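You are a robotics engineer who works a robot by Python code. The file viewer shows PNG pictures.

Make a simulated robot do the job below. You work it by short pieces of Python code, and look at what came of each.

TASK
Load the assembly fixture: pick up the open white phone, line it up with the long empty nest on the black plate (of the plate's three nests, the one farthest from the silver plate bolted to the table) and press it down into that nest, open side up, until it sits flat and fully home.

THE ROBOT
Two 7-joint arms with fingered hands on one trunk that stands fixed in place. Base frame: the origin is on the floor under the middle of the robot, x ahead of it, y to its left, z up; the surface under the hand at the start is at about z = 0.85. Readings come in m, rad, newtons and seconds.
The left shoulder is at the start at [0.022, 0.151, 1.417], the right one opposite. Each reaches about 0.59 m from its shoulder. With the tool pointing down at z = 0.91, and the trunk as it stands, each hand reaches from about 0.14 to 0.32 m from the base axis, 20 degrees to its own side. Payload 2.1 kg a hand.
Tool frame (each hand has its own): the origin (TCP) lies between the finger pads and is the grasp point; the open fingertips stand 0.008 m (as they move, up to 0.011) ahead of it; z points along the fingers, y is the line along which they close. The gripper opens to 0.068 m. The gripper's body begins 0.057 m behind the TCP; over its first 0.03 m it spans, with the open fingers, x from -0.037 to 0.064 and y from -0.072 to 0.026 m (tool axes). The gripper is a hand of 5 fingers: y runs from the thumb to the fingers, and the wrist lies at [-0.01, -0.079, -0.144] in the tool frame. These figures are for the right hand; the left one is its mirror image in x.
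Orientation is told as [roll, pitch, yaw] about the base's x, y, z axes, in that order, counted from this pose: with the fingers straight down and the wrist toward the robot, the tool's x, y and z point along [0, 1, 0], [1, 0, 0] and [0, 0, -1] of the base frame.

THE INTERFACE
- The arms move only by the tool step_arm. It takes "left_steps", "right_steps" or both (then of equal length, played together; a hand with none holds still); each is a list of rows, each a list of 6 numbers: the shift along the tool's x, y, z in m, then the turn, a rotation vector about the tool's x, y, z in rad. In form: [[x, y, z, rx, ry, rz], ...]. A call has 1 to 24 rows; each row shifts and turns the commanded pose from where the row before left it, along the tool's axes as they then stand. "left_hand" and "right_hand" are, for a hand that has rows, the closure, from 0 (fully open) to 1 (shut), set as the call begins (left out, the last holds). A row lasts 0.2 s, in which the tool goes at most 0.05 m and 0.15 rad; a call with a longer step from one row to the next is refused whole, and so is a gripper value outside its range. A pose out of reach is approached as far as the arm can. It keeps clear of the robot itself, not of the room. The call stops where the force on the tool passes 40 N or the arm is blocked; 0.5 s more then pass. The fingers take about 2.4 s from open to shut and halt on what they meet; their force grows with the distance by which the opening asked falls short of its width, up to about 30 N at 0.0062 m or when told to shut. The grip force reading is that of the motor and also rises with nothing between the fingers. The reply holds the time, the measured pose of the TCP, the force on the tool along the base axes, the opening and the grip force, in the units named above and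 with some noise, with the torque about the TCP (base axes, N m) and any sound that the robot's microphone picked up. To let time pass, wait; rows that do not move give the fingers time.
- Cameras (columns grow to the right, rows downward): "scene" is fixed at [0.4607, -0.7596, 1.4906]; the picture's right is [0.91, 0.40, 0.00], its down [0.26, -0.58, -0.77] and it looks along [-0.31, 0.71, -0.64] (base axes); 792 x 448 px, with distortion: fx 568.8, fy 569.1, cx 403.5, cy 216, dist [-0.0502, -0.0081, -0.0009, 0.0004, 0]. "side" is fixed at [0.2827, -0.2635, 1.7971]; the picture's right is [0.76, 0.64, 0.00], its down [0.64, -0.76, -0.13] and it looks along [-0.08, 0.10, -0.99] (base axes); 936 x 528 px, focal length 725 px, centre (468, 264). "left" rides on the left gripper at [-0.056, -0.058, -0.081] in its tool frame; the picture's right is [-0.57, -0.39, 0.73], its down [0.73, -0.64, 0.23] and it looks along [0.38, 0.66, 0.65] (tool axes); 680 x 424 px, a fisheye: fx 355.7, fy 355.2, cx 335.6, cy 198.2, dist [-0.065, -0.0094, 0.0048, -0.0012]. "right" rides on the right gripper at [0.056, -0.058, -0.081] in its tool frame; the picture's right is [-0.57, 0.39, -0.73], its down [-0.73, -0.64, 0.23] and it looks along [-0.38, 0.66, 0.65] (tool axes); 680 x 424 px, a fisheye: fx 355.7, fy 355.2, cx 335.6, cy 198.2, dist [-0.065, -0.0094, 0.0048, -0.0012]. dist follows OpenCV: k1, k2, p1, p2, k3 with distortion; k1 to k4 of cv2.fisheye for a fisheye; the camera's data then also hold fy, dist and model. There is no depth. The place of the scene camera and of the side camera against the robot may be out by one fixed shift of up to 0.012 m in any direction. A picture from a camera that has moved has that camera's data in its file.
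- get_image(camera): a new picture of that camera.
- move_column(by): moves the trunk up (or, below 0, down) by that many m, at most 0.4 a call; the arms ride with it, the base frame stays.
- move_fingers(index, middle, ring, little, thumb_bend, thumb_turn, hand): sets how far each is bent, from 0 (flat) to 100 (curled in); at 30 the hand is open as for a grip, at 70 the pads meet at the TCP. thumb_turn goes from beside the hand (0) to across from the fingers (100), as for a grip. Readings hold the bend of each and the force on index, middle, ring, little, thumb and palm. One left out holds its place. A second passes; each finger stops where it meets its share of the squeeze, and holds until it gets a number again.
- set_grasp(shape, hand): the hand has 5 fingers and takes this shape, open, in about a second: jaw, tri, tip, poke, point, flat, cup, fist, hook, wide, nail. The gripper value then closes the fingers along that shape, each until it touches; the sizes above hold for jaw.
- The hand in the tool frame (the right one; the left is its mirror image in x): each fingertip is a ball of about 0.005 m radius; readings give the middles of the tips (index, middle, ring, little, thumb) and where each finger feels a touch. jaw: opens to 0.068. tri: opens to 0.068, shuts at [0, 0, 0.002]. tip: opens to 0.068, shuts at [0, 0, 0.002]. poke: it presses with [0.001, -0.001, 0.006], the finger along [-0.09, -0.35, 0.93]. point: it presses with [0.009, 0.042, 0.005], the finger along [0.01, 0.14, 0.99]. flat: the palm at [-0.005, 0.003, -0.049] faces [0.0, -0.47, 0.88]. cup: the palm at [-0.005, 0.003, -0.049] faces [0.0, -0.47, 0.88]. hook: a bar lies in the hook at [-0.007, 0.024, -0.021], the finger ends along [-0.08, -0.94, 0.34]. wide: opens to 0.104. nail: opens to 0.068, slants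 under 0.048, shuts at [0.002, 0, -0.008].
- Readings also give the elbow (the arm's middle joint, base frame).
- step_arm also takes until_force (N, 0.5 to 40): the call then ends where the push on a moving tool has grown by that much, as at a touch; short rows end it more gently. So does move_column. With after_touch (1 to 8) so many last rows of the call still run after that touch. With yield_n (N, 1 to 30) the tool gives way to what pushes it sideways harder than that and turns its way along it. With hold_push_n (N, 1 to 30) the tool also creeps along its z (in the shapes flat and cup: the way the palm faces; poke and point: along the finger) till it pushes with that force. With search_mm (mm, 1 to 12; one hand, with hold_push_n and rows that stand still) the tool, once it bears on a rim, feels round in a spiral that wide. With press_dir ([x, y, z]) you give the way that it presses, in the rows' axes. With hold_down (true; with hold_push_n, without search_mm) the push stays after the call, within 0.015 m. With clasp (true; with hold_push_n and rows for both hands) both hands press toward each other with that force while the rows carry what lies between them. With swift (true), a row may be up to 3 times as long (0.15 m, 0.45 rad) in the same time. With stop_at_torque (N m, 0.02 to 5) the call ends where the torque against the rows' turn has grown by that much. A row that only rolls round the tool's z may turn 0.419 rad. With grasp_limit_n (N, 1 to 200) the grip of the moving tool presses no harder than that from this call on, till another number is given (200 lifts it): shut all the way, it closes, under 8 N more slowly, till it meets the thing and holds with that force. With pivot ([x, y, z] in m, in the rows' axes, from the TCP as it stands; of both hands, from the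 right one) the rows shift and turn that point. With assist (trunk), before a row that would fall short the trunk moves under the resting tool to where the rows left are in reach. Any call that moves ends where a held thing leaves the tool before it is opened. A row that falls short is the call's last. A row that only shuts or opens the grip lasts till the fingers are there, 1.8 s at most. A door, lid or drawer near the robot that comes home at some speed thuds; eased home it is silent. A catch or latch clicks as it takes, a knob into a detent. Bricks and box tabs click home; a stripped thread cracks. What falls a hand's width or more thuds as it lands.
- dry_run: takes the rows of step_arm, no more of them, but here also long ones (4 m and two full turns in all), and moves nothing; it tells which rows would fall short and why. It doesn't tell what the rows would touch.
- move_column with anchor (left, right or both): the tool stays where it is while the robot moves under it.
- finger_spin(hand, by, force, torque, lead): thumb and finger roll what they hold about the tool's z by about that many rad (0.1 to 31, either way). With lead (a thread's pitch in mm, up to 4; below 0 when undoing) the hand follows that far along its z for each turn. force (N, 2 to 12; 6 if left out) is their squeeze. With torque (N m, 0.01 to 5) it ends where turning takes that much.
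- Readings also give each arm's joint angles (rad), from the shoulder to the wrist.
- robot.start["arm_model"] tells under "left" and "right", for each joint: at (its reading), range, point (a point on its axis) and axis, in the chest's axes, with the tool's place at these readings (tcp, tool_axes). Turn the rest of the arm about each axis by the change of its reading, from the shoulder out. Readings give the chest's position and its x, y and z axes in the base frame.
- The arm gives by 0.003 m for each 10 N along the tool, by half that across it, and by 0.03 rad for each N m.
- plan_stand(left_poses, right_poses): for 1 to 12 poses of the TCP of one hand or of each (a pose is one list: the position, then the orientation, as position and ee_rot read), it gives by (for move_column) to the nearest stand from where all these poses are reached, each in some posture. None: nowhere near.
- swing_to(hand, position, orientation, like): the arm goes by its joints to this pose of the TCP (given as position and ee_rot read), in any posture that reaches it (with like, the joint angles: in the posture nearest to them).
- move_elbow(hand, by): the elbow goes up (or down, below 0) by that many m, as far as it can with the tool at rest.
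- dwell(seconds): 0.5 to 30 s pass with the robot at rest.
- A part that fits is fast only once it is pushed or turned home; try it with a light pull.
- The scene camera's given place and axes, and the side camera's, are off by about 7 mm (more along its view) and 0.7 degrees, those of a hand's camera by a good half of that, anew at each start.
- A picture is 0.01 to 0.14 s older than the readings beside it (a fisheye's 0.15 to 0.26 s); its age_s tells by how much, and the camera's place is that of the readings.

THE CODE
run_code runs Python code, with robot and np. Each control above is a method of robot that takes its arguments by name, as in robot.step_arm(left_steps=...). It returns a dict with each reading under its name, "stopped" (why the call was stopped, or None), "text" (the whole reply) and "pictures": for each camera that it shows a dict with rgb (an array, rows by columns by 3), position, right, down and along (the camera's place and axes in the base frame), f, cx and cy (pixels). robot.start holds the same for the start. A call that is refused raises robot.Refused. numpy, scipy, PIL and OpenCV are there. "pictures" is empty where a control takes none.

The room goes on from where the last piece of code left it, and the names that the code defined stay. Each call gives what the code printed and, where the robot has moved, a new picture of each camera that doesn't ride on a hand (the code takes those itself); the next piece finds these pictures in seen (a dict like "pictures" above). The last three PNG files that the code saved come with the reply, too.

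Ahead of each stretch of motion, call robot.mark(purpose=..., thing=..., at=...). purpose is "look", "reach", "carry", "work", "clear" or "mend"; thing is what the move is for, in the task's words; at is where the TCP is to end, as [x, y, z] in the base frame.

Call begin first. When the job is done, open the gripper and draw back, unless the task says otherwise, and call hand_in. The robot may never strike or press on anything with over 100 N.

Request:
begin()

```text
The code runs in /workdir/runs/start0.
time: 0.0
left_position: [0.2996, -0.0037, 1.1729]
left_ee_rot: [0.003, 0.001, 0.0]
left_force: [-0.5, 0.4, 0.3]
left_torque: [0.01, 0.03, -0.01]
left_width: 0.0674
left_grasp_force: 0.1
left_shape: jaw
left_bend: [30.0, 30.0, 30.0, 30.0, 30.0, 97.0]
left_finger forces: [0.0, 0.1, 0.0, 0.0, 0.0, 0.0]
left_fingertips: [[-0.004, 0.038, 0.0017], [0.0071, 0.0388, 0.003], [0.0179, 0.0394, 0.0], [0.029, 0.0373, -0.0116], [0.0007, -0.0388, 0.0008]]
left_joint angles: [0.546, 0.227, -0.997, 2.039, 0.033, -1.789, 1.021]
left_elbow: [0.1441, 0.1774, 1.2354]
right_position: [0.1762, -0.2432, 1.1395]
right_ee_rot: [0.001, 0.002, 0.001]
right_force: [0.2, 0.9, 0.2]
right_torque: [0.03, 0.01, 0.0]
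right_width: 0.068
right_grasp_force: 0.0
right_shape: jaw
right_bend: [30.0, 30.0, 30.0, 30.0, 30.0, 97.0]
right_finger forces: [0.0, 0.0, 0.1, 0.1, 0.1, 0.0]
right_fingertips: [[0.0036, 0.0376, 0.0023], [-0.0075, 0.0384, 0.0033], [-0.018, 0.0388, -0.0004], [-0.0282, 0.0365, -0.0124], [0.0001, -0.0387, 0.0007]]
right_joint angles: [-1.038, 0.775, 0.428, 2.492, 0.449, -0.881, 0.51]
right_elbow: [-0.0947, -0.3099, 1.3225]
trunk travel left (down, up): [-0.656, 0.248]
chest position: [0.0032, -0.0012, 1.4169]
chest axes: [[1.0, 0.0002, -0.0094], [-0.0002, 1.0, 0.0014], [0.0094, -0.0014, 1.0]]
at 0 s; pictures: scene, side
```

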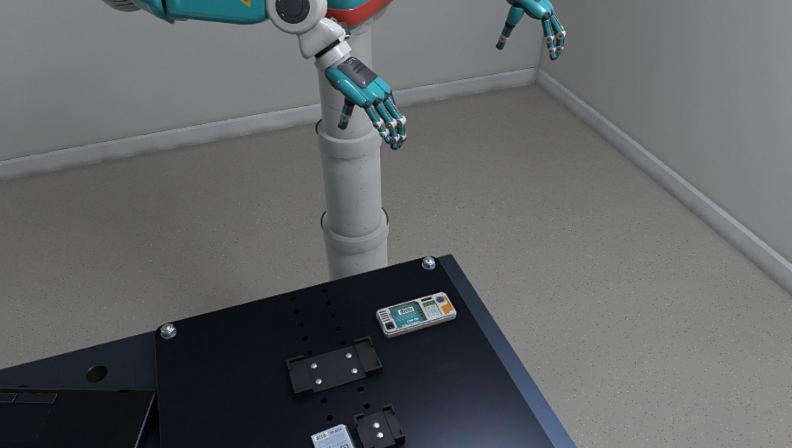

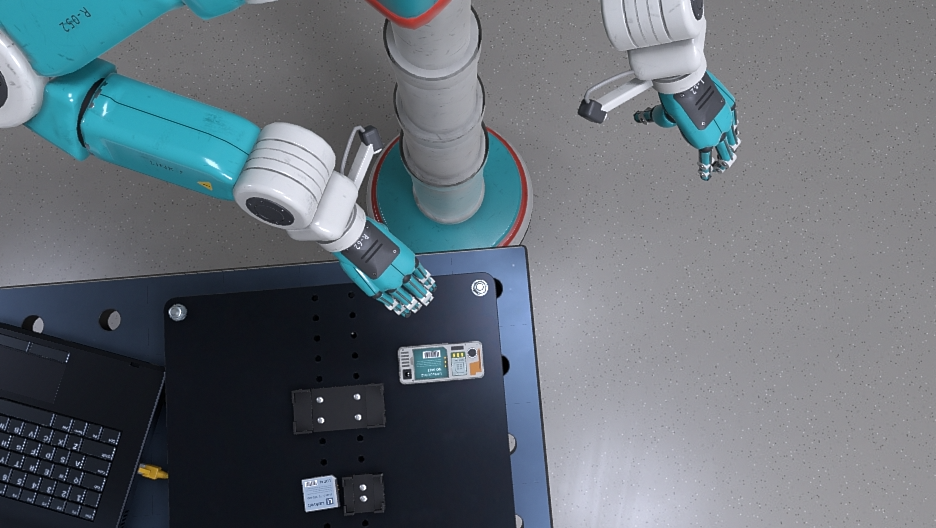

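```python
import cv2, json
from PIL import Image
P=robot.start['pictures']
for k,v in P.items():
    print(k,{a:(b if a!='rgb' else b.shape) for a,b in v.items()})
print({k:v for k,v in robot.start.items() if k not in('pictures','text')})
def crop(p,x0,y0,x1,y1,s,name):
    im=p['rgb'][y0:y1,x0:x1]
    im=cv2.resize(im,None,fx=s,fy=s,interpolation=cv2.INTER_CUBIC)
    Image.fromarray(im).save(name)
crop(P['side'],280,325,500,445,6,'a.png')
crop(P['scene'],270,280,470,400,6,'b.png')
r=robot.get_image(camera='right')
print(r['text'])
Image.fromarray(r['pictures']['right']['rgb']).save('c.png')
```

```text
scene {'position': array([ 0.4607, -0.7596,  1.4906]), 'right': array([0.9147, 0.4042, 0.    ]), 'down': array([ 0.2573, -0.5821, -0.7713]), 'along': array([-0.3118,  0.7055, -0.6365]), 'f': 568.8, 'cx': 403.5, 'cy': 216.0, 'fy': 569.1, 'dist': array([-0.0502, -0.0081, -0.0009,  0.0004,  0.    ]), 'model': 'radial', 'age_s': 0.026, 'rgb': (448, 792, 3)}
right {'position': array([ 0.1186, -0.1885,  1.2204]), 'right': array([ 0.3885, -0.5663,  0.7269]), 'down': array([-0.6395, -0.7336, -0.2298]), 'along': array([ 0.6633, -0.3756, -0.6472]), 'f': 355.7, 'cx': 335.6, 'cy': 198.2, 'fy': 355.2, 'dist': array([-0.065 , -0.0094,  0.0048, -0.0012]), 'model': 'fisheye', 'age_s': 0.166, 'rgb': (424, 680, 3)}
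left {'position': array([ 0.2412, -0.059 ,  1.2556]), 'right': array([-0.3863, -0.566 , -0.7283]), 'down': array([-0.6401,  0.733 , -0.2301]), 'along': array([ 0.6641,  0.3773, -0.6455]), 'f': 355.7, 'cx': 335.6, 'cy': 198.2, 'fy': 355.2, 'dist': array([-0.065 , -0.0094,  0.0048, -0.0012]), 'model': 'fisheye', 'age_s': 0.19, 'rgb': (424, 680, 3)}
side {'position': array([ 0.2827, -0.2635,  1.7971]), 'right': array([0.7649, 0.6441, 0.    ]), 'down': array([ 0.6389, -0.7588, -0.1266]), 'along': array([-0.0816,  0.0969, -0.9919]), 'f': 725.3, 'cx': 468.0, 'cy': 264.0, 'age_s': 0.046, 'rgb': (528, 936, 3)}
{'stopped': None, 'time': 0.0, 'left_position': [0.2996, -0.0037, 1.1729], 'left_ee_rot': [0.003, 0.001, 0.0], 'left_force': [-0.5, 0.4, 0.3], 'left_torque': [0.01, 0.03, -0.01], 'left_width': 0.0674, 'left_grasp_force': 0.1, 'left_shape': 'jaw', 'left_bend': [30.0, 30.0, 30.0, 30.0, 30.0, 97.0], 'left_finger forces': [0.0, 0.1, 0.0, 0.0, 0.0, 0.0], 'left_fingertips': [[-0.004, 0.038, 0.0017], [0.0071, 0.0388, 0.003], [0.0179, 0.0394, 0.0], [0.029, 0.0373, -0.0116], [0.0007, -0.0388, 0.0008]], 'left_joint angles': [0.546, 0.227, -0.997, 2.039, 0.033, -1.789, 1.021], 'left_elbow': [0.1441, 0.1774, 1.2354], 'right_position': [0.1762, -0.2432, 1.1395], 'right_ee_rot': [0.001, 0.002, 0.001], 'right_force': [0.2, 0.9, 0.2], 'right_torque': [0.03, 0.01, 0.0], 'right_width': 0.068, 'right_grasp_force': 0.0, 'right_shape': 'jaw', 'right_bend': [30.0, 30.0, 30.0, 30.0, 30.0, 97.0], 'right_finger forces': [0.0, 0.0, 0.1, 0.1, 0.1, 0.0], 'right_fingertips': [[0.0036, 0.0376, 0.0023], [-0.0075, 0.0384, 0.0033], [-0.018, 0.0388, -0.0004], [-0.0282, 0.0365, -0.0124], [0.0001, -0.0387, 0.0007]], 'right_joint angles': [-1.038, 0.775, 0.428, 2.492, 0.449, -0.881, 0.51], 'right_elbow': [-0.0947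, -0.3099, 1.3225], 'trunk travel left (down, up)': [-0.656, 0.248], 'chest position': [0.0032, -0.0012, 1.4169], 'chest axes': [[1.0, 0.0002, -0.0094], [-0.0002, 1.0, 0.0014], [0.0094, -0.0014, 1.0]], 'arm_model': {'left': {'at': [0.54699, 0.22707, -0.99676, 2.03837, 0.03264, -1.78966, 1.02049], 'range': [[-1.15192, 2.96706], [-0.40143, 2.56563], [-2.56563, 2.56563], [0.03491, 2.51327], [-2.86234, 2.86234], [-2.00713, 2.00713], [-3.00197, 3.00197]], 'point': [[0.0176, 0.0937, 0.0001], [0.0176, 0.1529, 0.0], [0.0509, 0.1676, -0.0545], [0.1428, 0.181, -0.1785], [0.1783, 0.1232, -0.1646], [0.2157, 0.0092, -0.0982], [0.2492, 0.0091, -0.1418]], 'axis': [[0.0, -1.0, 0.0014], [0.8532, 0.0007, 0.5216], [-0.5083, -0.2239, 0.8316], [-0.6526, -0.5299, -0.5416], [-0.2724, 0.8311, -0.4848], [-0.6754, -0.5241, -0.5188], [-0.6098, 0.0013, 0.7926]], 'slides': [False, False, False, False, False, False, False], 'tcp': [0.2963, -0.0009, -0.2412], 'tool_axes': [[-0.0003, 1.0, -0.0018], [0.9999, 0.0003, 0.01], [0.01, -0.0018, -0.9999]]}, 'right': {'at': [-1.03812, 0.7744, 0.42761, 2.4925, 0.44925, -0.88122, 0.51016], 'range': [[-1.15192, 2.96706], [-0.40143, 2.56563], [-2.56563, 2.56563], [0.03491, 2.51327], [-2.86234, 2.86234], [-2.00713, 2.00713], [-3.00197, 3.00197]], 'point': [[0.0176, -0.0896, 0.0003], [0.0176, -0.1488, 0.0004], [-0.0228, -0.1947, -0.0234], [-0.0987, -0.3092, -0.095], [-0.0343, -0.3016, -0.1195], [0.092, -0.2498, -0.1324], [0.1255, -0.2498, -0.176]], 'axis': [[0.0, -1.0, 0.0014], [-0.5094, 0.0012, 0.8605], [-0.6151, -0.6998, -0.3631], [0.3364, -0.6495, 0.6819], [0.921, 0.3778, -0.0945], [0.3882, -0.8716, 0.2993], [0.6097, -0.0006, -0.7927]], 'slides': [False, False, False, False, False, False, False], 'tcp': [0.1726, -0.24, -0.2755], 'tool_axes': [[-0.0013, 1.0, -0.0018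], [1.0, 0.0013, 0.0099], [0.0099, -0.0018, -0.9999]]}}}
taken
at 0 s; pictures: a.png, b.png, c.png
```

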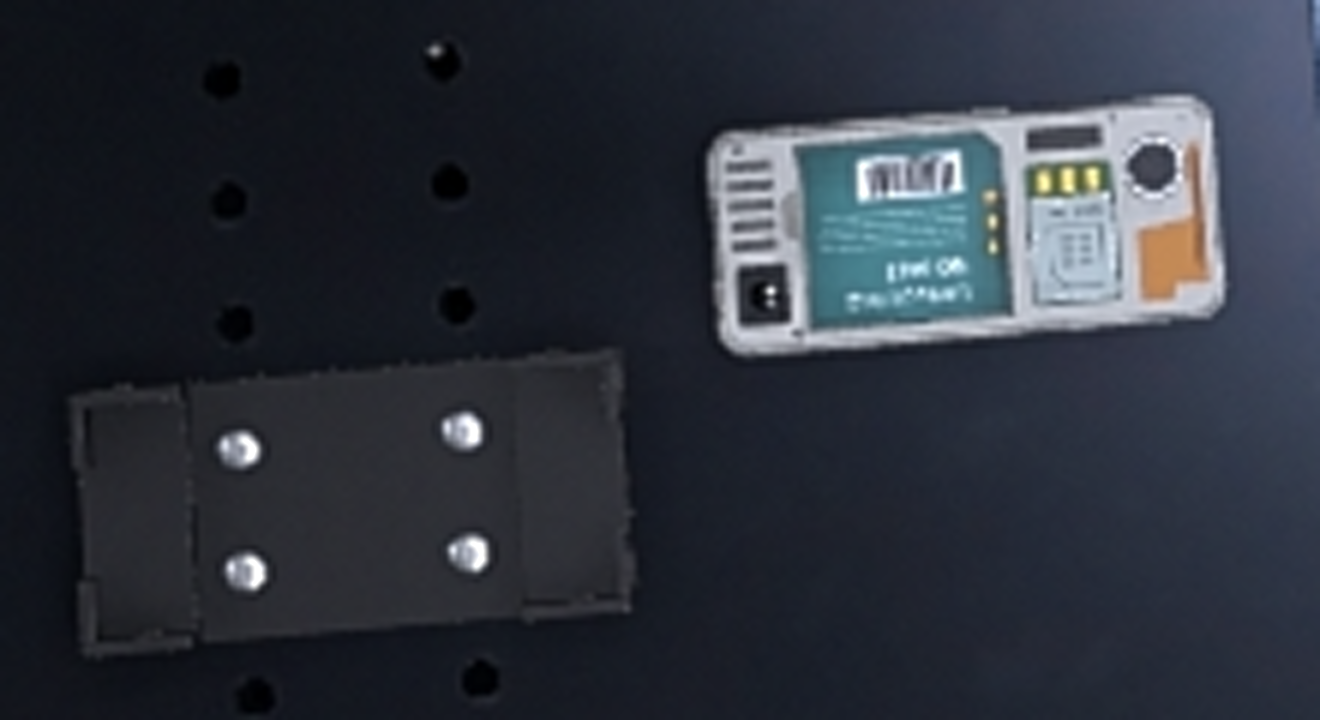

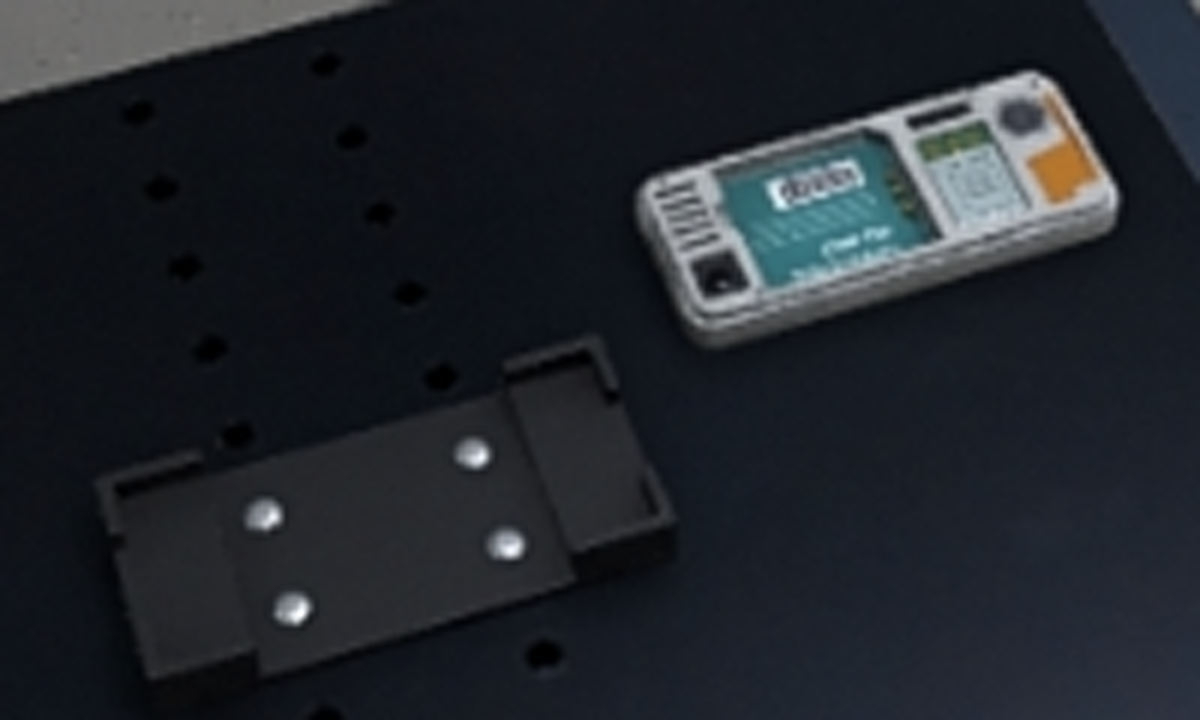

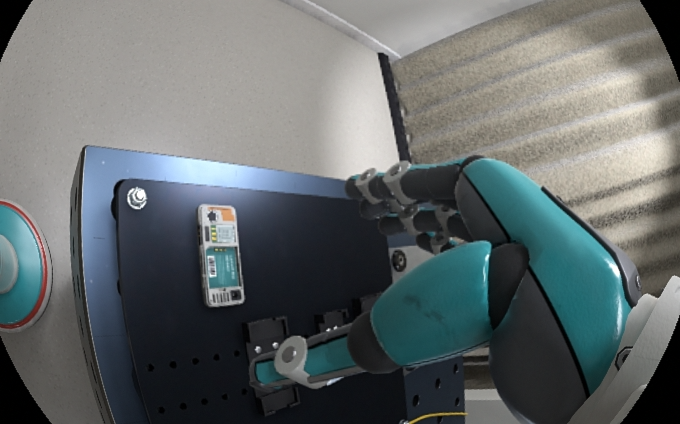

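```python
def ray(p,uv):
    uv=np.array(uv,float).reshape(-1,1,2)
    K=np.array([[p['f'],0,p['cx']],[0,p.get('fy',p['f']),p['cy']],[0,0,1]])
    m=p.get('model')
    if m=='fisheye': n=cv2.fisheye.undistortPoints(uv,K,np.array(p['dist']))
    elif m=='radial': n=cv2.undistortPoints(uv,K,np.array(p['dist']))
    else: n=cv2.undistortPoints(uv,K,None)
    n=n.reshape(-1,2)
    d=n[:,:1]*p['right']+n[:,1:]*p['down']+p['along']
    return d/np.linalg.norm(d,axis=1,keepdims=True)
def proj(p,X):
    X=np.array(X,float).reshape(-1,3)-p['position']
    c=np.stack([X@p['right'],X@p['down'],X@p['along']],1)
    K=np.array([[p['f'],0,p['cx']],[0,p.get('fy',p['f']),p['cy']],[0,0,1]])
    m=p.get('model')
    if m=='fisheye': u,_=cv2.fisheye.projectPoints(c.reshape(-1,1,3),np.zeros(3),np.zeros(3),K,np.array(p['dist']))
    else: u,_=cv2.projectPoints(c,np.zeros(3),np.zeros(3),K,np.array(p['dist']) if m=='radial' else None)
    return u.reshape(-1,2)
def onz(p,uv,z):
    d=ray(p,uv); t=(z-p['position'][2])/d[:,2]
    return p['position']+d*t[:,None]
def tri(obs):
    A=np.zeros((3,3));b=np.zeros(3)
    for p,uv in obs:
        d=ray(p,uv)[0];M=np.eye(3)-np.outer(d,d);A+=M;b+=M@p['position']
    X=np.linalg.solve(A,b)
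    return X,[np.round(proj(p,X)[0]-uv,1) for p,uv in obs]
np.set_printoptions(precision=4,suppress=True)
def S(u,v): return np.array([280+(u+.5)/6-.5,325+(v+.5)/6-.5])
def C(u,v): return np.array([270+(u+.5)/6-.5,280+(v+.5)/6-.5])
prs={'s1':(S(239,449),C(264,514)),'s2':(S(462,430),C(472,453)),'s3':(S(468,553),C(506,544)),'s4':(S(245,572),C(293,608)),
'cam':(S(765,294),C(720,275)),'spk':(S(1153,166),C(1020,116))}
for k,(a,b) in prs.items(): print(k,tri([(P['side'],a),(P['scene'],b)]))
l=robot.get_image(camera='left')['pictures']['left']
Image.fromarray(cv2.resize(l['rgb'],None,fx=2,fy=2,interpolation=cv2.INTER_CUBIC)).save('a.png')
R0=r['pictures']['right']
crop(R0,150,180,420,424,5,'b.png')
```

```text
s1 (array([ 0.1818, -0.4176,  0.8991]), [array([3.8, 1. ]), array([-3.9, -0.4])])
s2 (array([ 0.2139, -0.3859,  0.8985]), [array([3.7, 1.1]), array([-3.7, -0.3])])
s3 (array([ 0.2311, -0.4035,  0.8988]), [array([3.8, 1.1]), array([-3.9, -0.4])])
s4 (array([ 0.1991, -0.4352,  0.8994]), [array([3.8, 1. ]), array([-3.9, -0.4])])
cam (array([ 0.2435, -0.3252,  0.9041]), [array([3.7, 1.2]), array([-3.6, -0.3])])
spk (array([ 0.2871, -0.255 ,  0.904 ]), [array([3.5, 1.3]), array([-3.3, -0.2])])
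at 0 s; pictures: a.png, b.png
```

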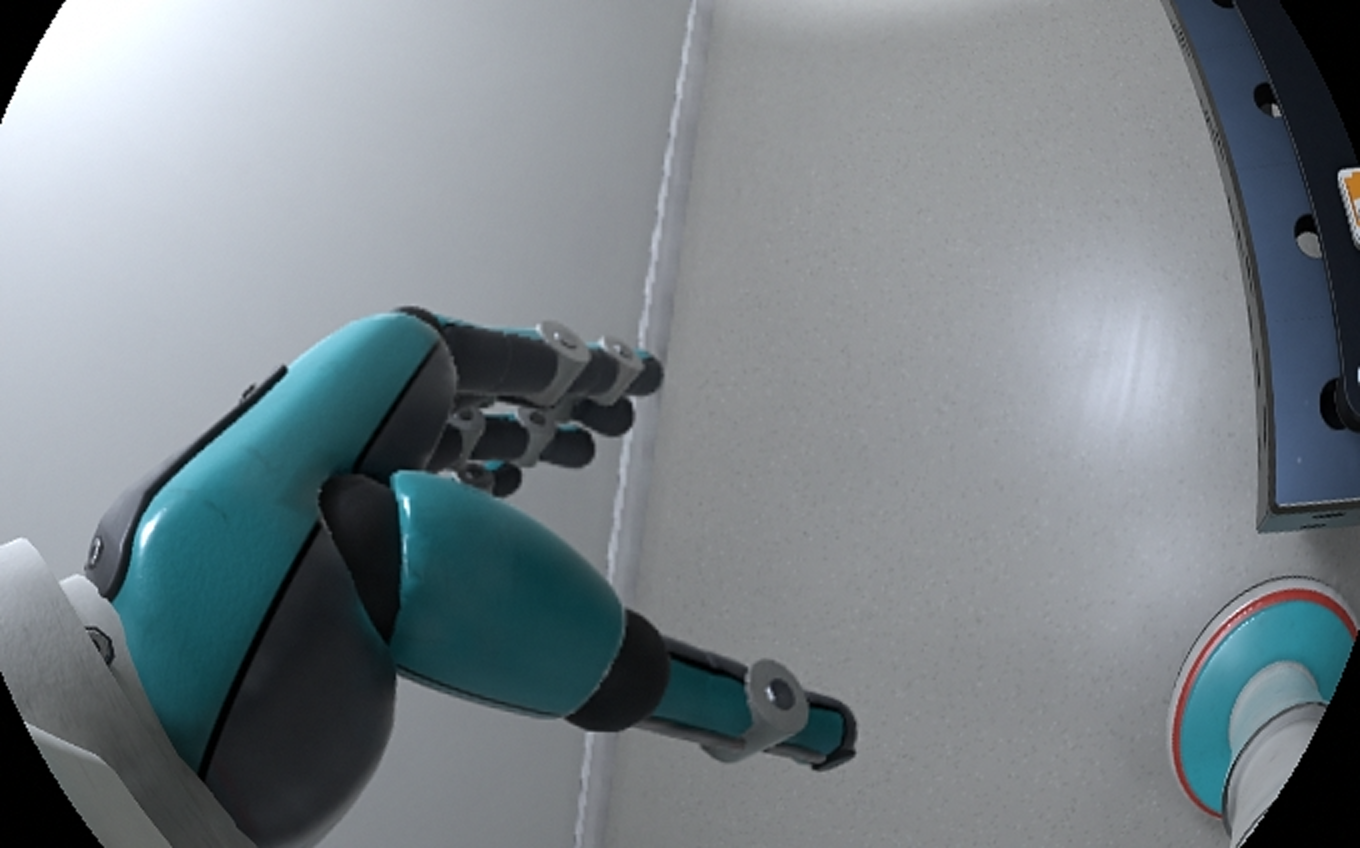

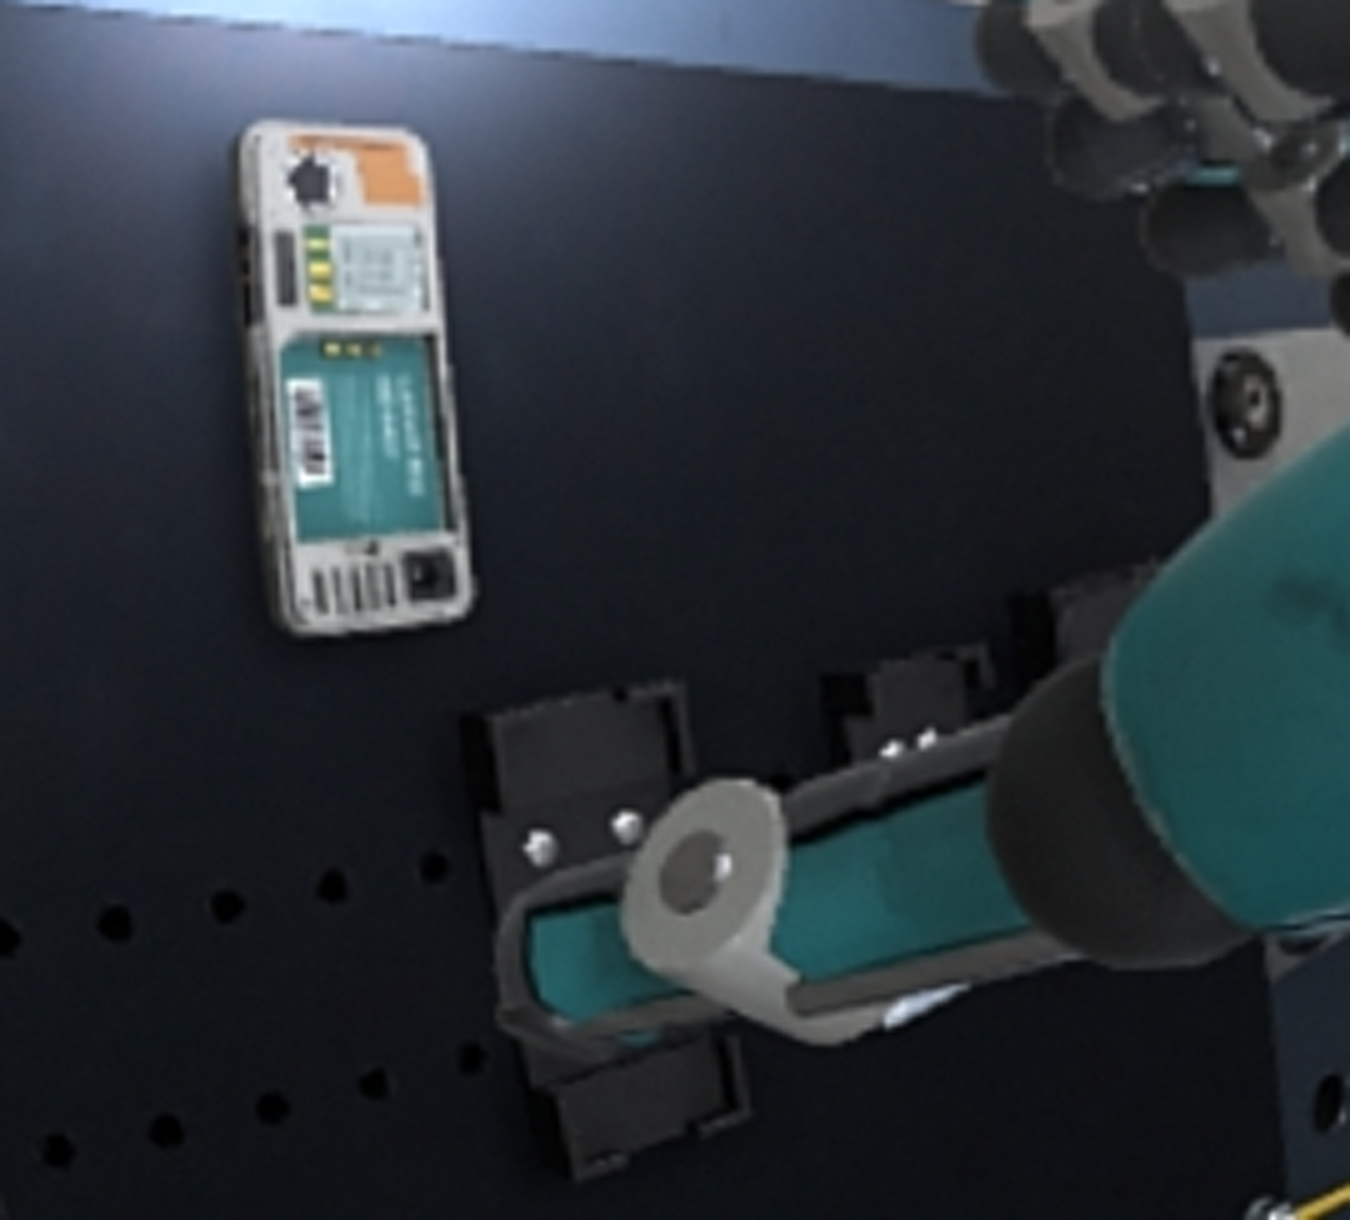

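```python
def crop(p,x0,y0,x1,y1,s,name,gain=1,gamma=1,pts=None,lines=None):
    im=(p['rgb'] if isinstance(p,dict) else p)[y0:y1,x0:x1].astype(np.float32)
    im=cv2.resize(im,None,fx=s,fy=s,interpolation=cv2.INTER_CUBIC)
    im=(np.clip(im*gain/255,0,1)**gamma*255).astype(np.uint8).copy()
    T=lambda q:(int(round(((q[0]-x0+.5)*s-.5)*16)),int(round(((q[1]-y0+.5)*s-.5)*16)))
    if pts is not None:
        for q in pts: cv2.circle(im,T(q),3*16,(255,0,0),1,cv2.LINE_AA,4)
    if lines is not None:
        for L in lines:
            for a,b in zip(L[:-1],L[1:]): cv2.line(im,T(a),T(b),(255,60,0),1,cv2.LINE_AA,4)
    Image.fromarray(im).save(name)
def avg(cam,n=8):
    ps=[robot.get_image(camera=cam)['pictures'][cam] for i in range(n)]
    p=dict(ps[-1]);p['rgb']=np.mean([q['rgb'].astype(np.float32) for q in ps],0)
    for k in('position','right','down','along'): p[k]=np.mean([q[k] for q in ps],0)
    print(cam,np.std([q['position'] for q in ps],0),np.std([q['along'] for q in ps],0))
    return p
A0={c:avg(c) for c in('side','scene','right')}
crop(A0['side'],285,375,395,442,12,'a.png',gain=3)
crop(A0['scene'],280,330,390,402,12,'b.png',gain=3.5)
crop(A0['right'],220,305,330,424,10,'c.png',gain=3)
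```

```text
side [0. 0. 0.] [0. 0. 0.]
scene [0. 0. 0.] [0. 0. 0.]
right [0. 0. 0.] [0. 0. 0.]
at 0 s; pictures: a.png, b.png, c.png
```

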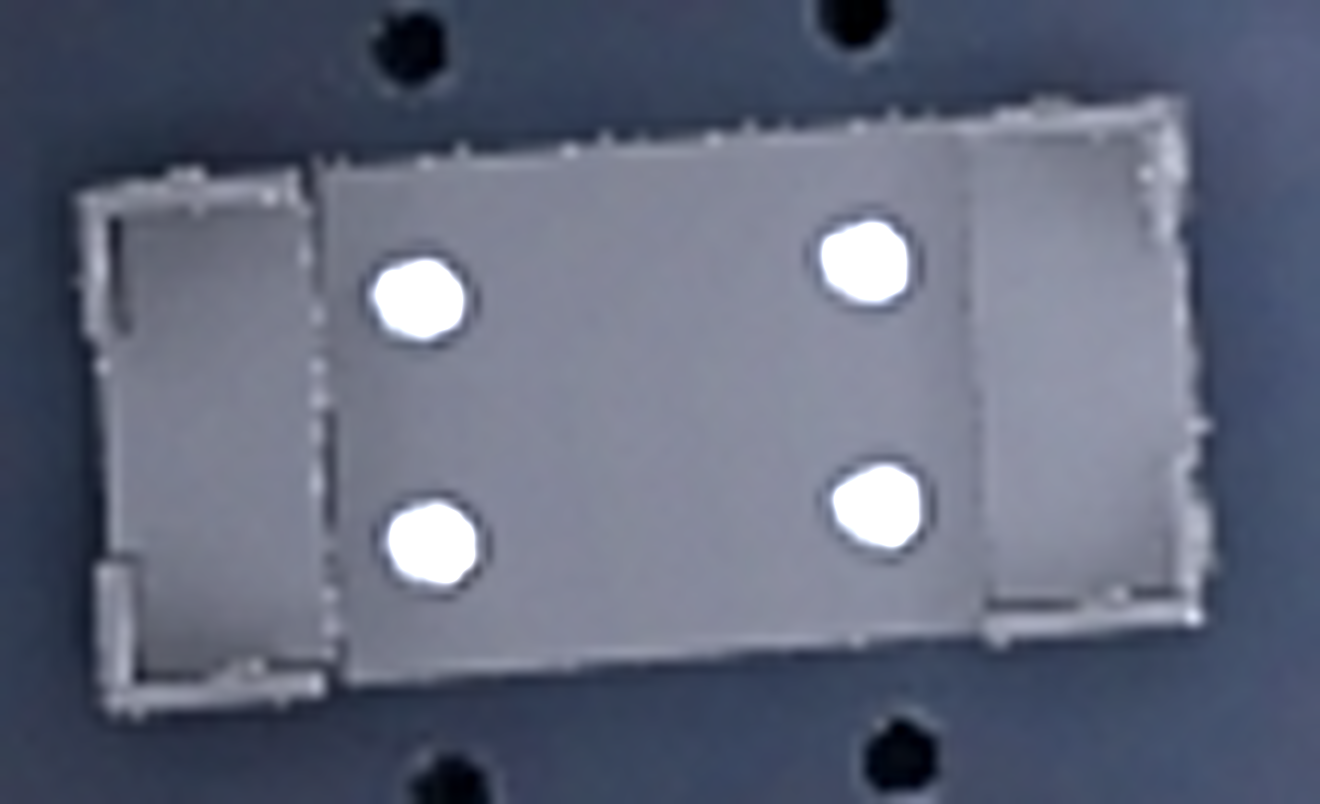

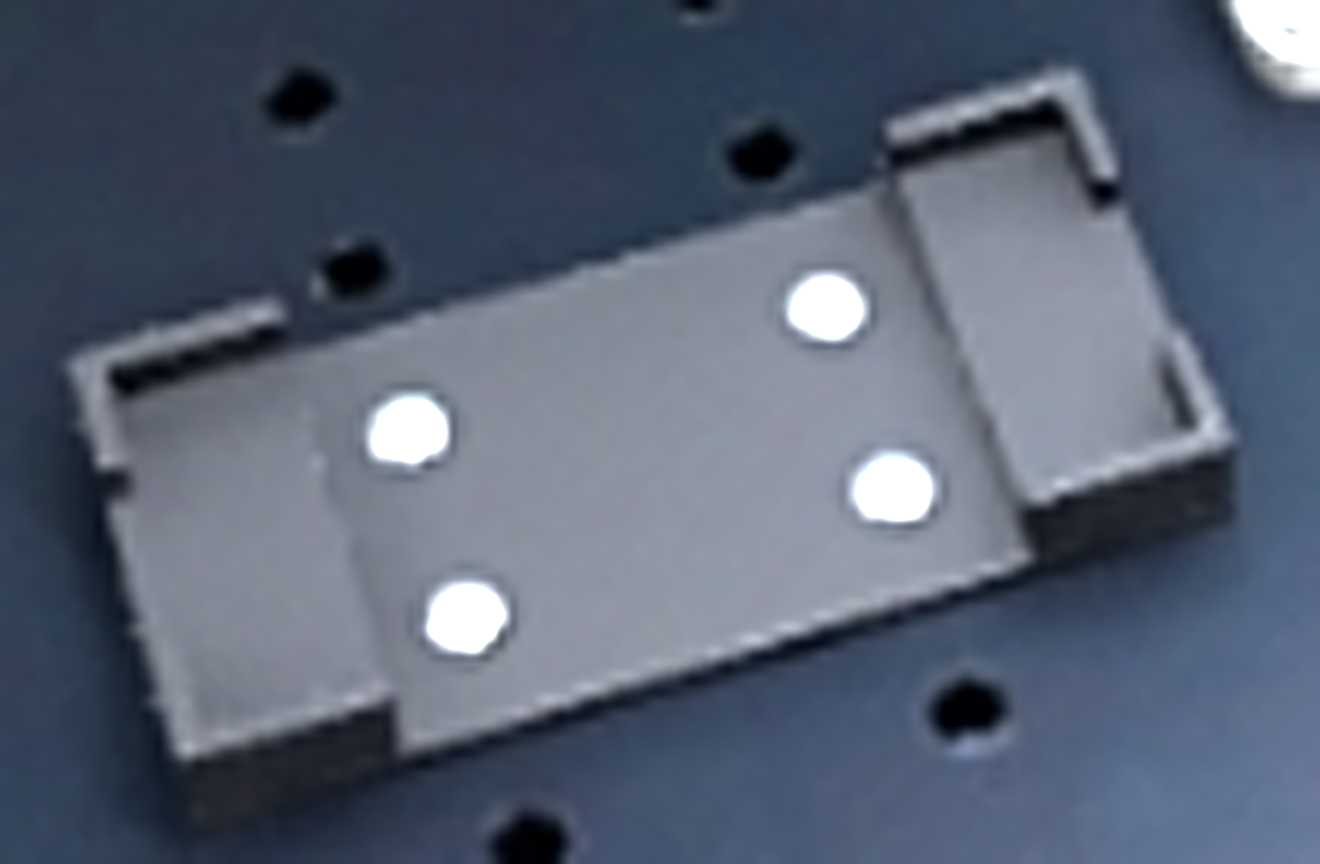

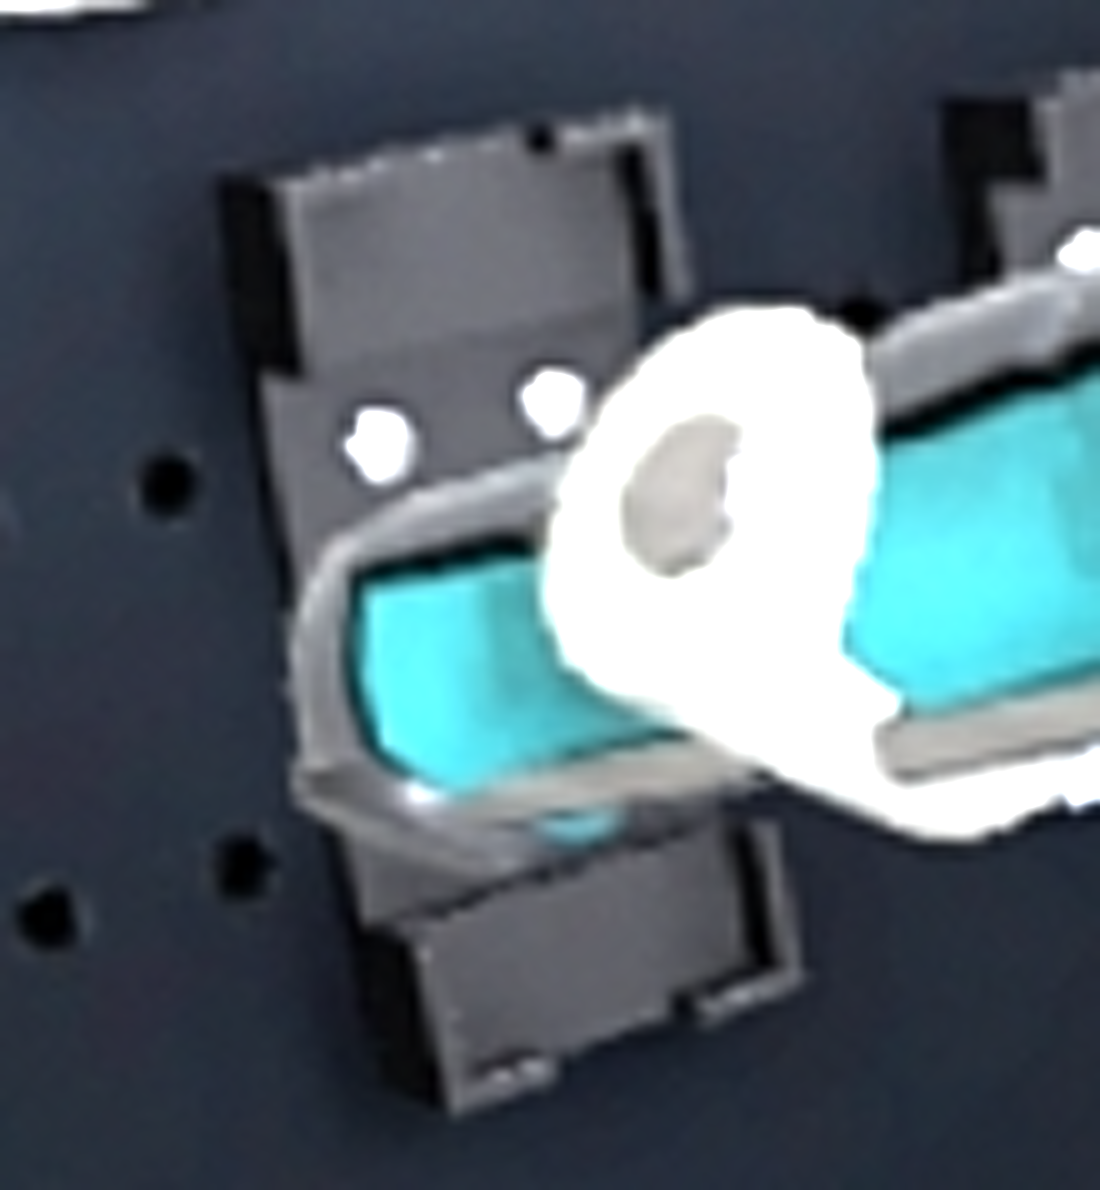

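```python
def gray(p): return p['rgb'].astype(np.float32).mean(2)
def blob(p,uv,rad,sign,it=4):
    g=gray(p);s=6
    c=np.array(uv,float)
    for i in range(it):
        R=int(np.ceil(rad*1.5))+1
        x0=max(int(round(c[0]))-R,0);y0=max(int(round(c[1]))-R,0)
        w=g[y0:y0+2*R+1,x0:x0+2*R+1]
        w=cv2.resize(w,None,fx=s,fy=s,interpolation=cv2.INTER_CUBIC)*sign
        yy,xx=np.mgrid[:w.shape[0],:w.shape[1]]
        xx=x0+(xx+.5)/s-.5;yy=y0+(yy+.5)/s-.5
        rr=np.hypot(xx-c[0],yy-c[1])
        bg=np.median(w[(rr>rad)&(rr<rad*1.3)]);pk=np.percentile(w[rr<rad],92)
        t=np.clip((w-bg)/(pk-bg),0,1)
        m=np.clip((t-.25)/.3,0,1)*(rr<rad)
        c=np.array([(m*xx).sum(),(m*yy).sum()])/m.sum()
    return c
def Rr(u,v): return np.array([150+(u+.5)/5-.5,180+(v+.5)/5-.5])
obs0={'side':{},'scene':{},'right':{}}
sd={'hL1':(319,379),'hL2':(318,358),'hL3':(316.5,338),'hL4':(315.5,318),'hL5':(314.5,298),'hR1':(356,375.5),'hR2':(354.5,355),'hR4':(352.5,315),'hR5':(351,295),'hL0':(322,441),'hR0':(360,438),'hLm1':(323,462),'hRm1':(361,459)}
sc={'hL1':(309,352),'hL2':(304.5,337.5),'hL3':(300.5,324),'hL4':(296.5,311),'hL5':(292.5,298),'hR1':(343,342.5),'hR2':(338,328.5),'hR3':(333,315),'hR4':(328,302.5),'hR5':(324,290),'hL0':(324,400),'hR0':(360,389),'hLm1':(329,418),'hRm1':(366,406)}
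rt={'hR1':Rr(433,866),'hR2':Rr(332,886),'hR3':Rr(227,906),'hR4':Rr(115,923),'hR5':Rr(3,938),'hL1':Rr(472,1057),'hL2':Rr(374,1084),'hL3':Rr(272,1108),'hL4':Rr(166,1131),'hL5':Rr(58,1151)}
for c,d,rad in(('side',sd,5),('scene',sc,5),('right',rt,5.5)):
    for k,uv in d.items(): obs0[c][k]=blob(A0[c],uv,rad,-1)
for k in('s1','s2','s3','s4'):
    obs0['side'][k]=blob(A0['side'],prs[k][0],5.5,1);obs0['scene'][k]=blob(A0['scene'],prs[k][1],5,1)
obs0['right']['s2']=blob(A0['right'],Rr(540,846),4.6,1);obs0['right']['s3']=Rr(627,826)
crop(A0['side'],280,280,500,480,5,'a.png',gain=2,pts=obs0['side'].values())
crop(A0['scene'],270,270,470,430,6,'b.png',gain=2,pts=obs0['scene'].values())
crop(A0['right'],130,290,330,424,6,'c.png',gain=2,pts=obs0['right'].values())
for k in obs0['right']:
    o=[(A0[c],obs0[c][k]) for c in obs0 if k in obs0[c]]
    print(k,tri(o))
```

```text
hR1 (array([ 0.1955, -0.3695,  0.8958]), [array([2.4, 1.6]), array([-4.8, -0.6]), array([-0.6, -2.7])])
hR2 (array([ 0.1779, -0.3518,  0.8958]), [array([2.3, 1.6]), array([-4.8, -0.6]), array([-0.6, -2.9])])
hR3 (array([ 0.1624, -0.3345,  0.8956]), [array([-3.6, -0.1]), array([ 0.2, -4.6])])
hR4 (array([ 0.1428, -0.3167,  0.8956]), [array([2.2, 1.8]), array([-4.9, -0.8]), array([-0.9, -3.7])])
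hR5 (array([ 0.1255, -0.2993,  0.8959]), [array([2.3, 2. ]), array([-5. , -0.9]), array([-1.1, -3.9])])
hL1 (array([ 0.1635, -0.4011,  0.8965]), [array([2.6, 1.4]), array([-5. , -0.8]), array([-0.6, -2.5])])
hL2 (array([ 0.1459, -0.3835,  0.8966]), [array([2.5, 1.5]), array([-4.9, -0.9]), array([-0.7, -2.7])])
hL3 (array([ 0.1286, -0.366 ,  0.8967]), [array([2.5, 1.6]), array([-4.8, -1. ]), array([-0.8, -2.8])])
hL4 (array([ 0.1109, -0.3484,  0.8967]), [array([2.5, 1.8]), array([-5. , -1.1]), array([-1. , -3.2])])
hL5 (array([ 0.0936, -0.3309,  0.8971]), [array([2.4, 1.9]), array([-4.9, -1.2]), array([-1.2, -3.4])])
s2 (array([ 0.2134, -0.3869,  0.8995]), [array([2.5, 1.5]), array([-4.7, -0.5]), array([-0.5, -2.3])])
s3 (array([ 0.2305, -0.4043,  0.8994]), [array([2.6, 1.4]), array([-4.8, -0.5]), array([-0.4, -2.1])])
at 0 s; pictures: a.png, b.png, c.png
```

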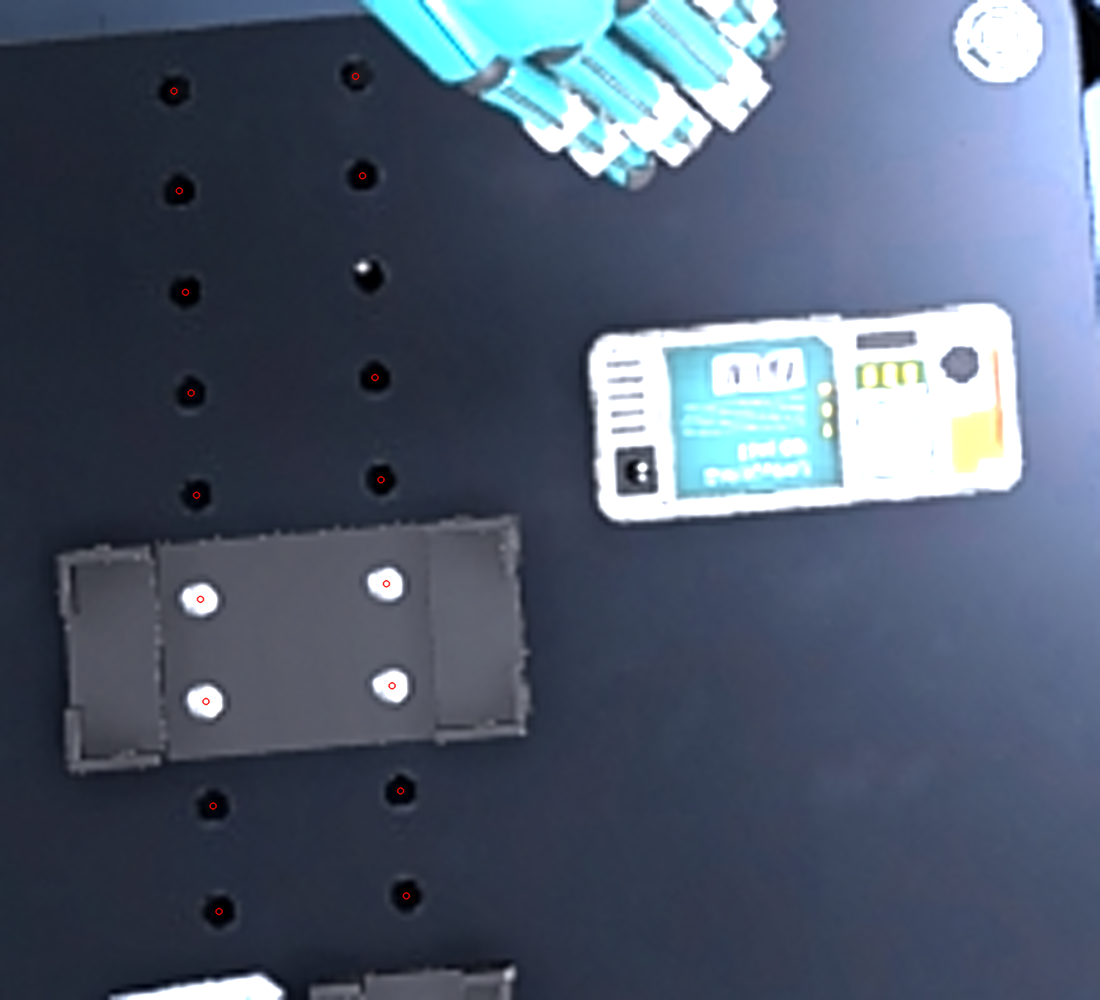

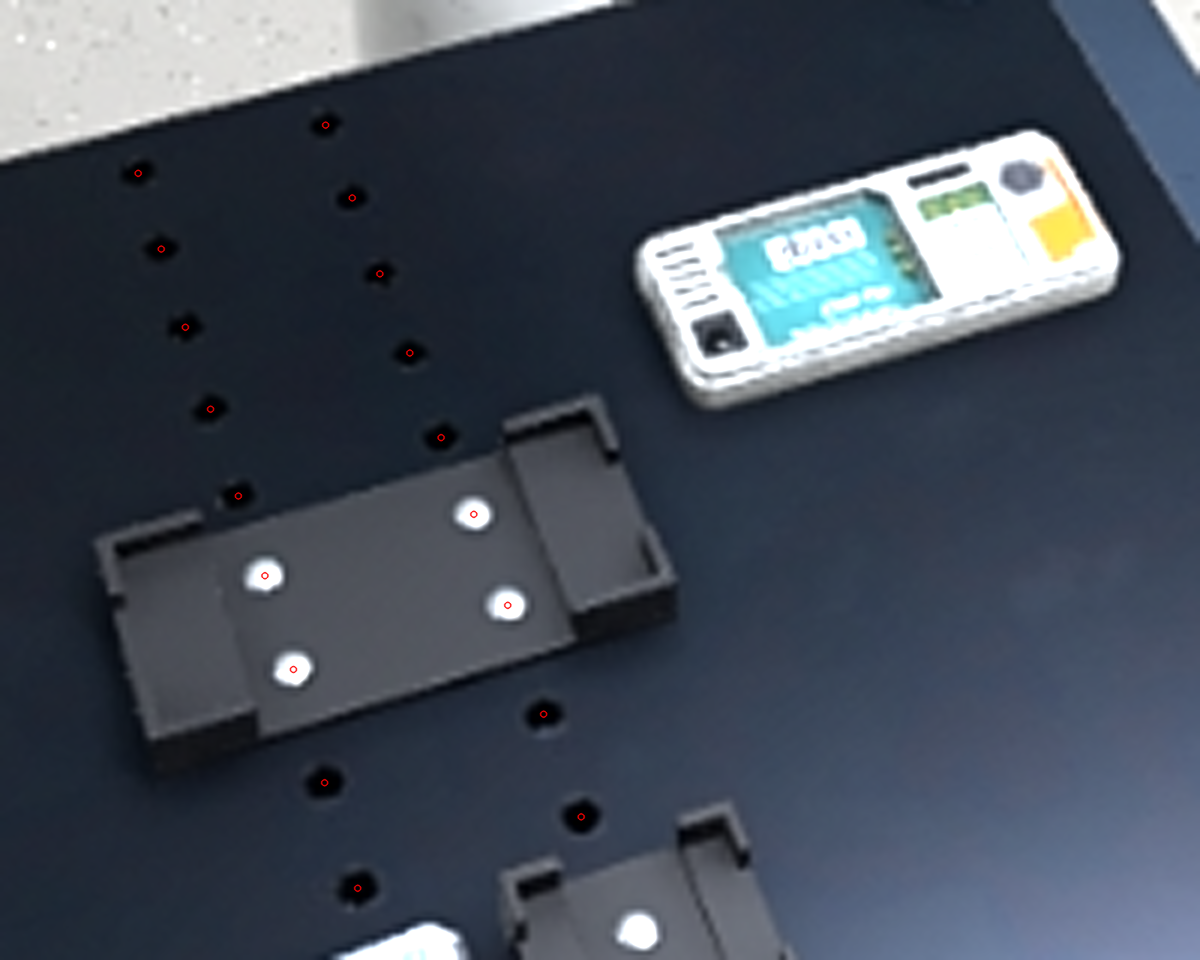

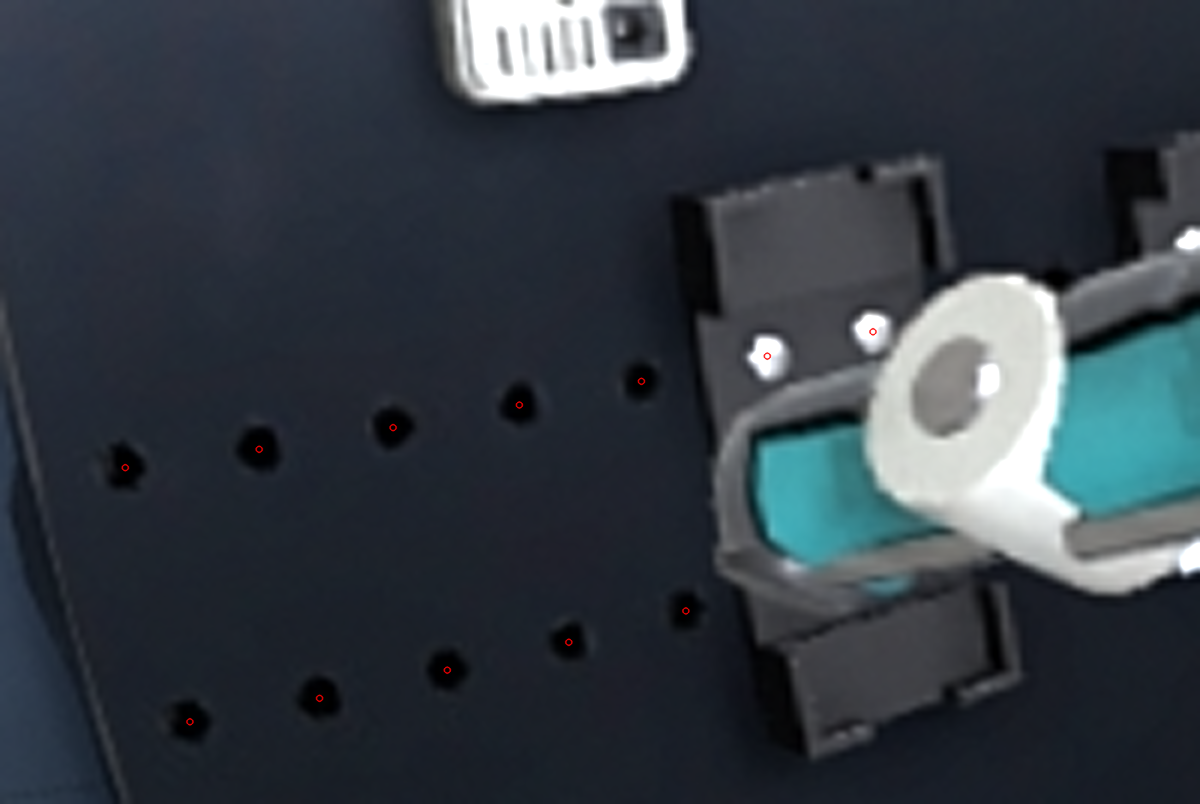

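```python
crop(A0['side'],390,332,495,394,12,'a.png')
crop(A0['scene'],368,284,468,346,12,'b.png',gain=1.2)
crop(A0['right'],180,195,260,315,10,'c.png',gain=1.2)
```

```text
at 0 s; pictures: a.png, b.png, c.png
```

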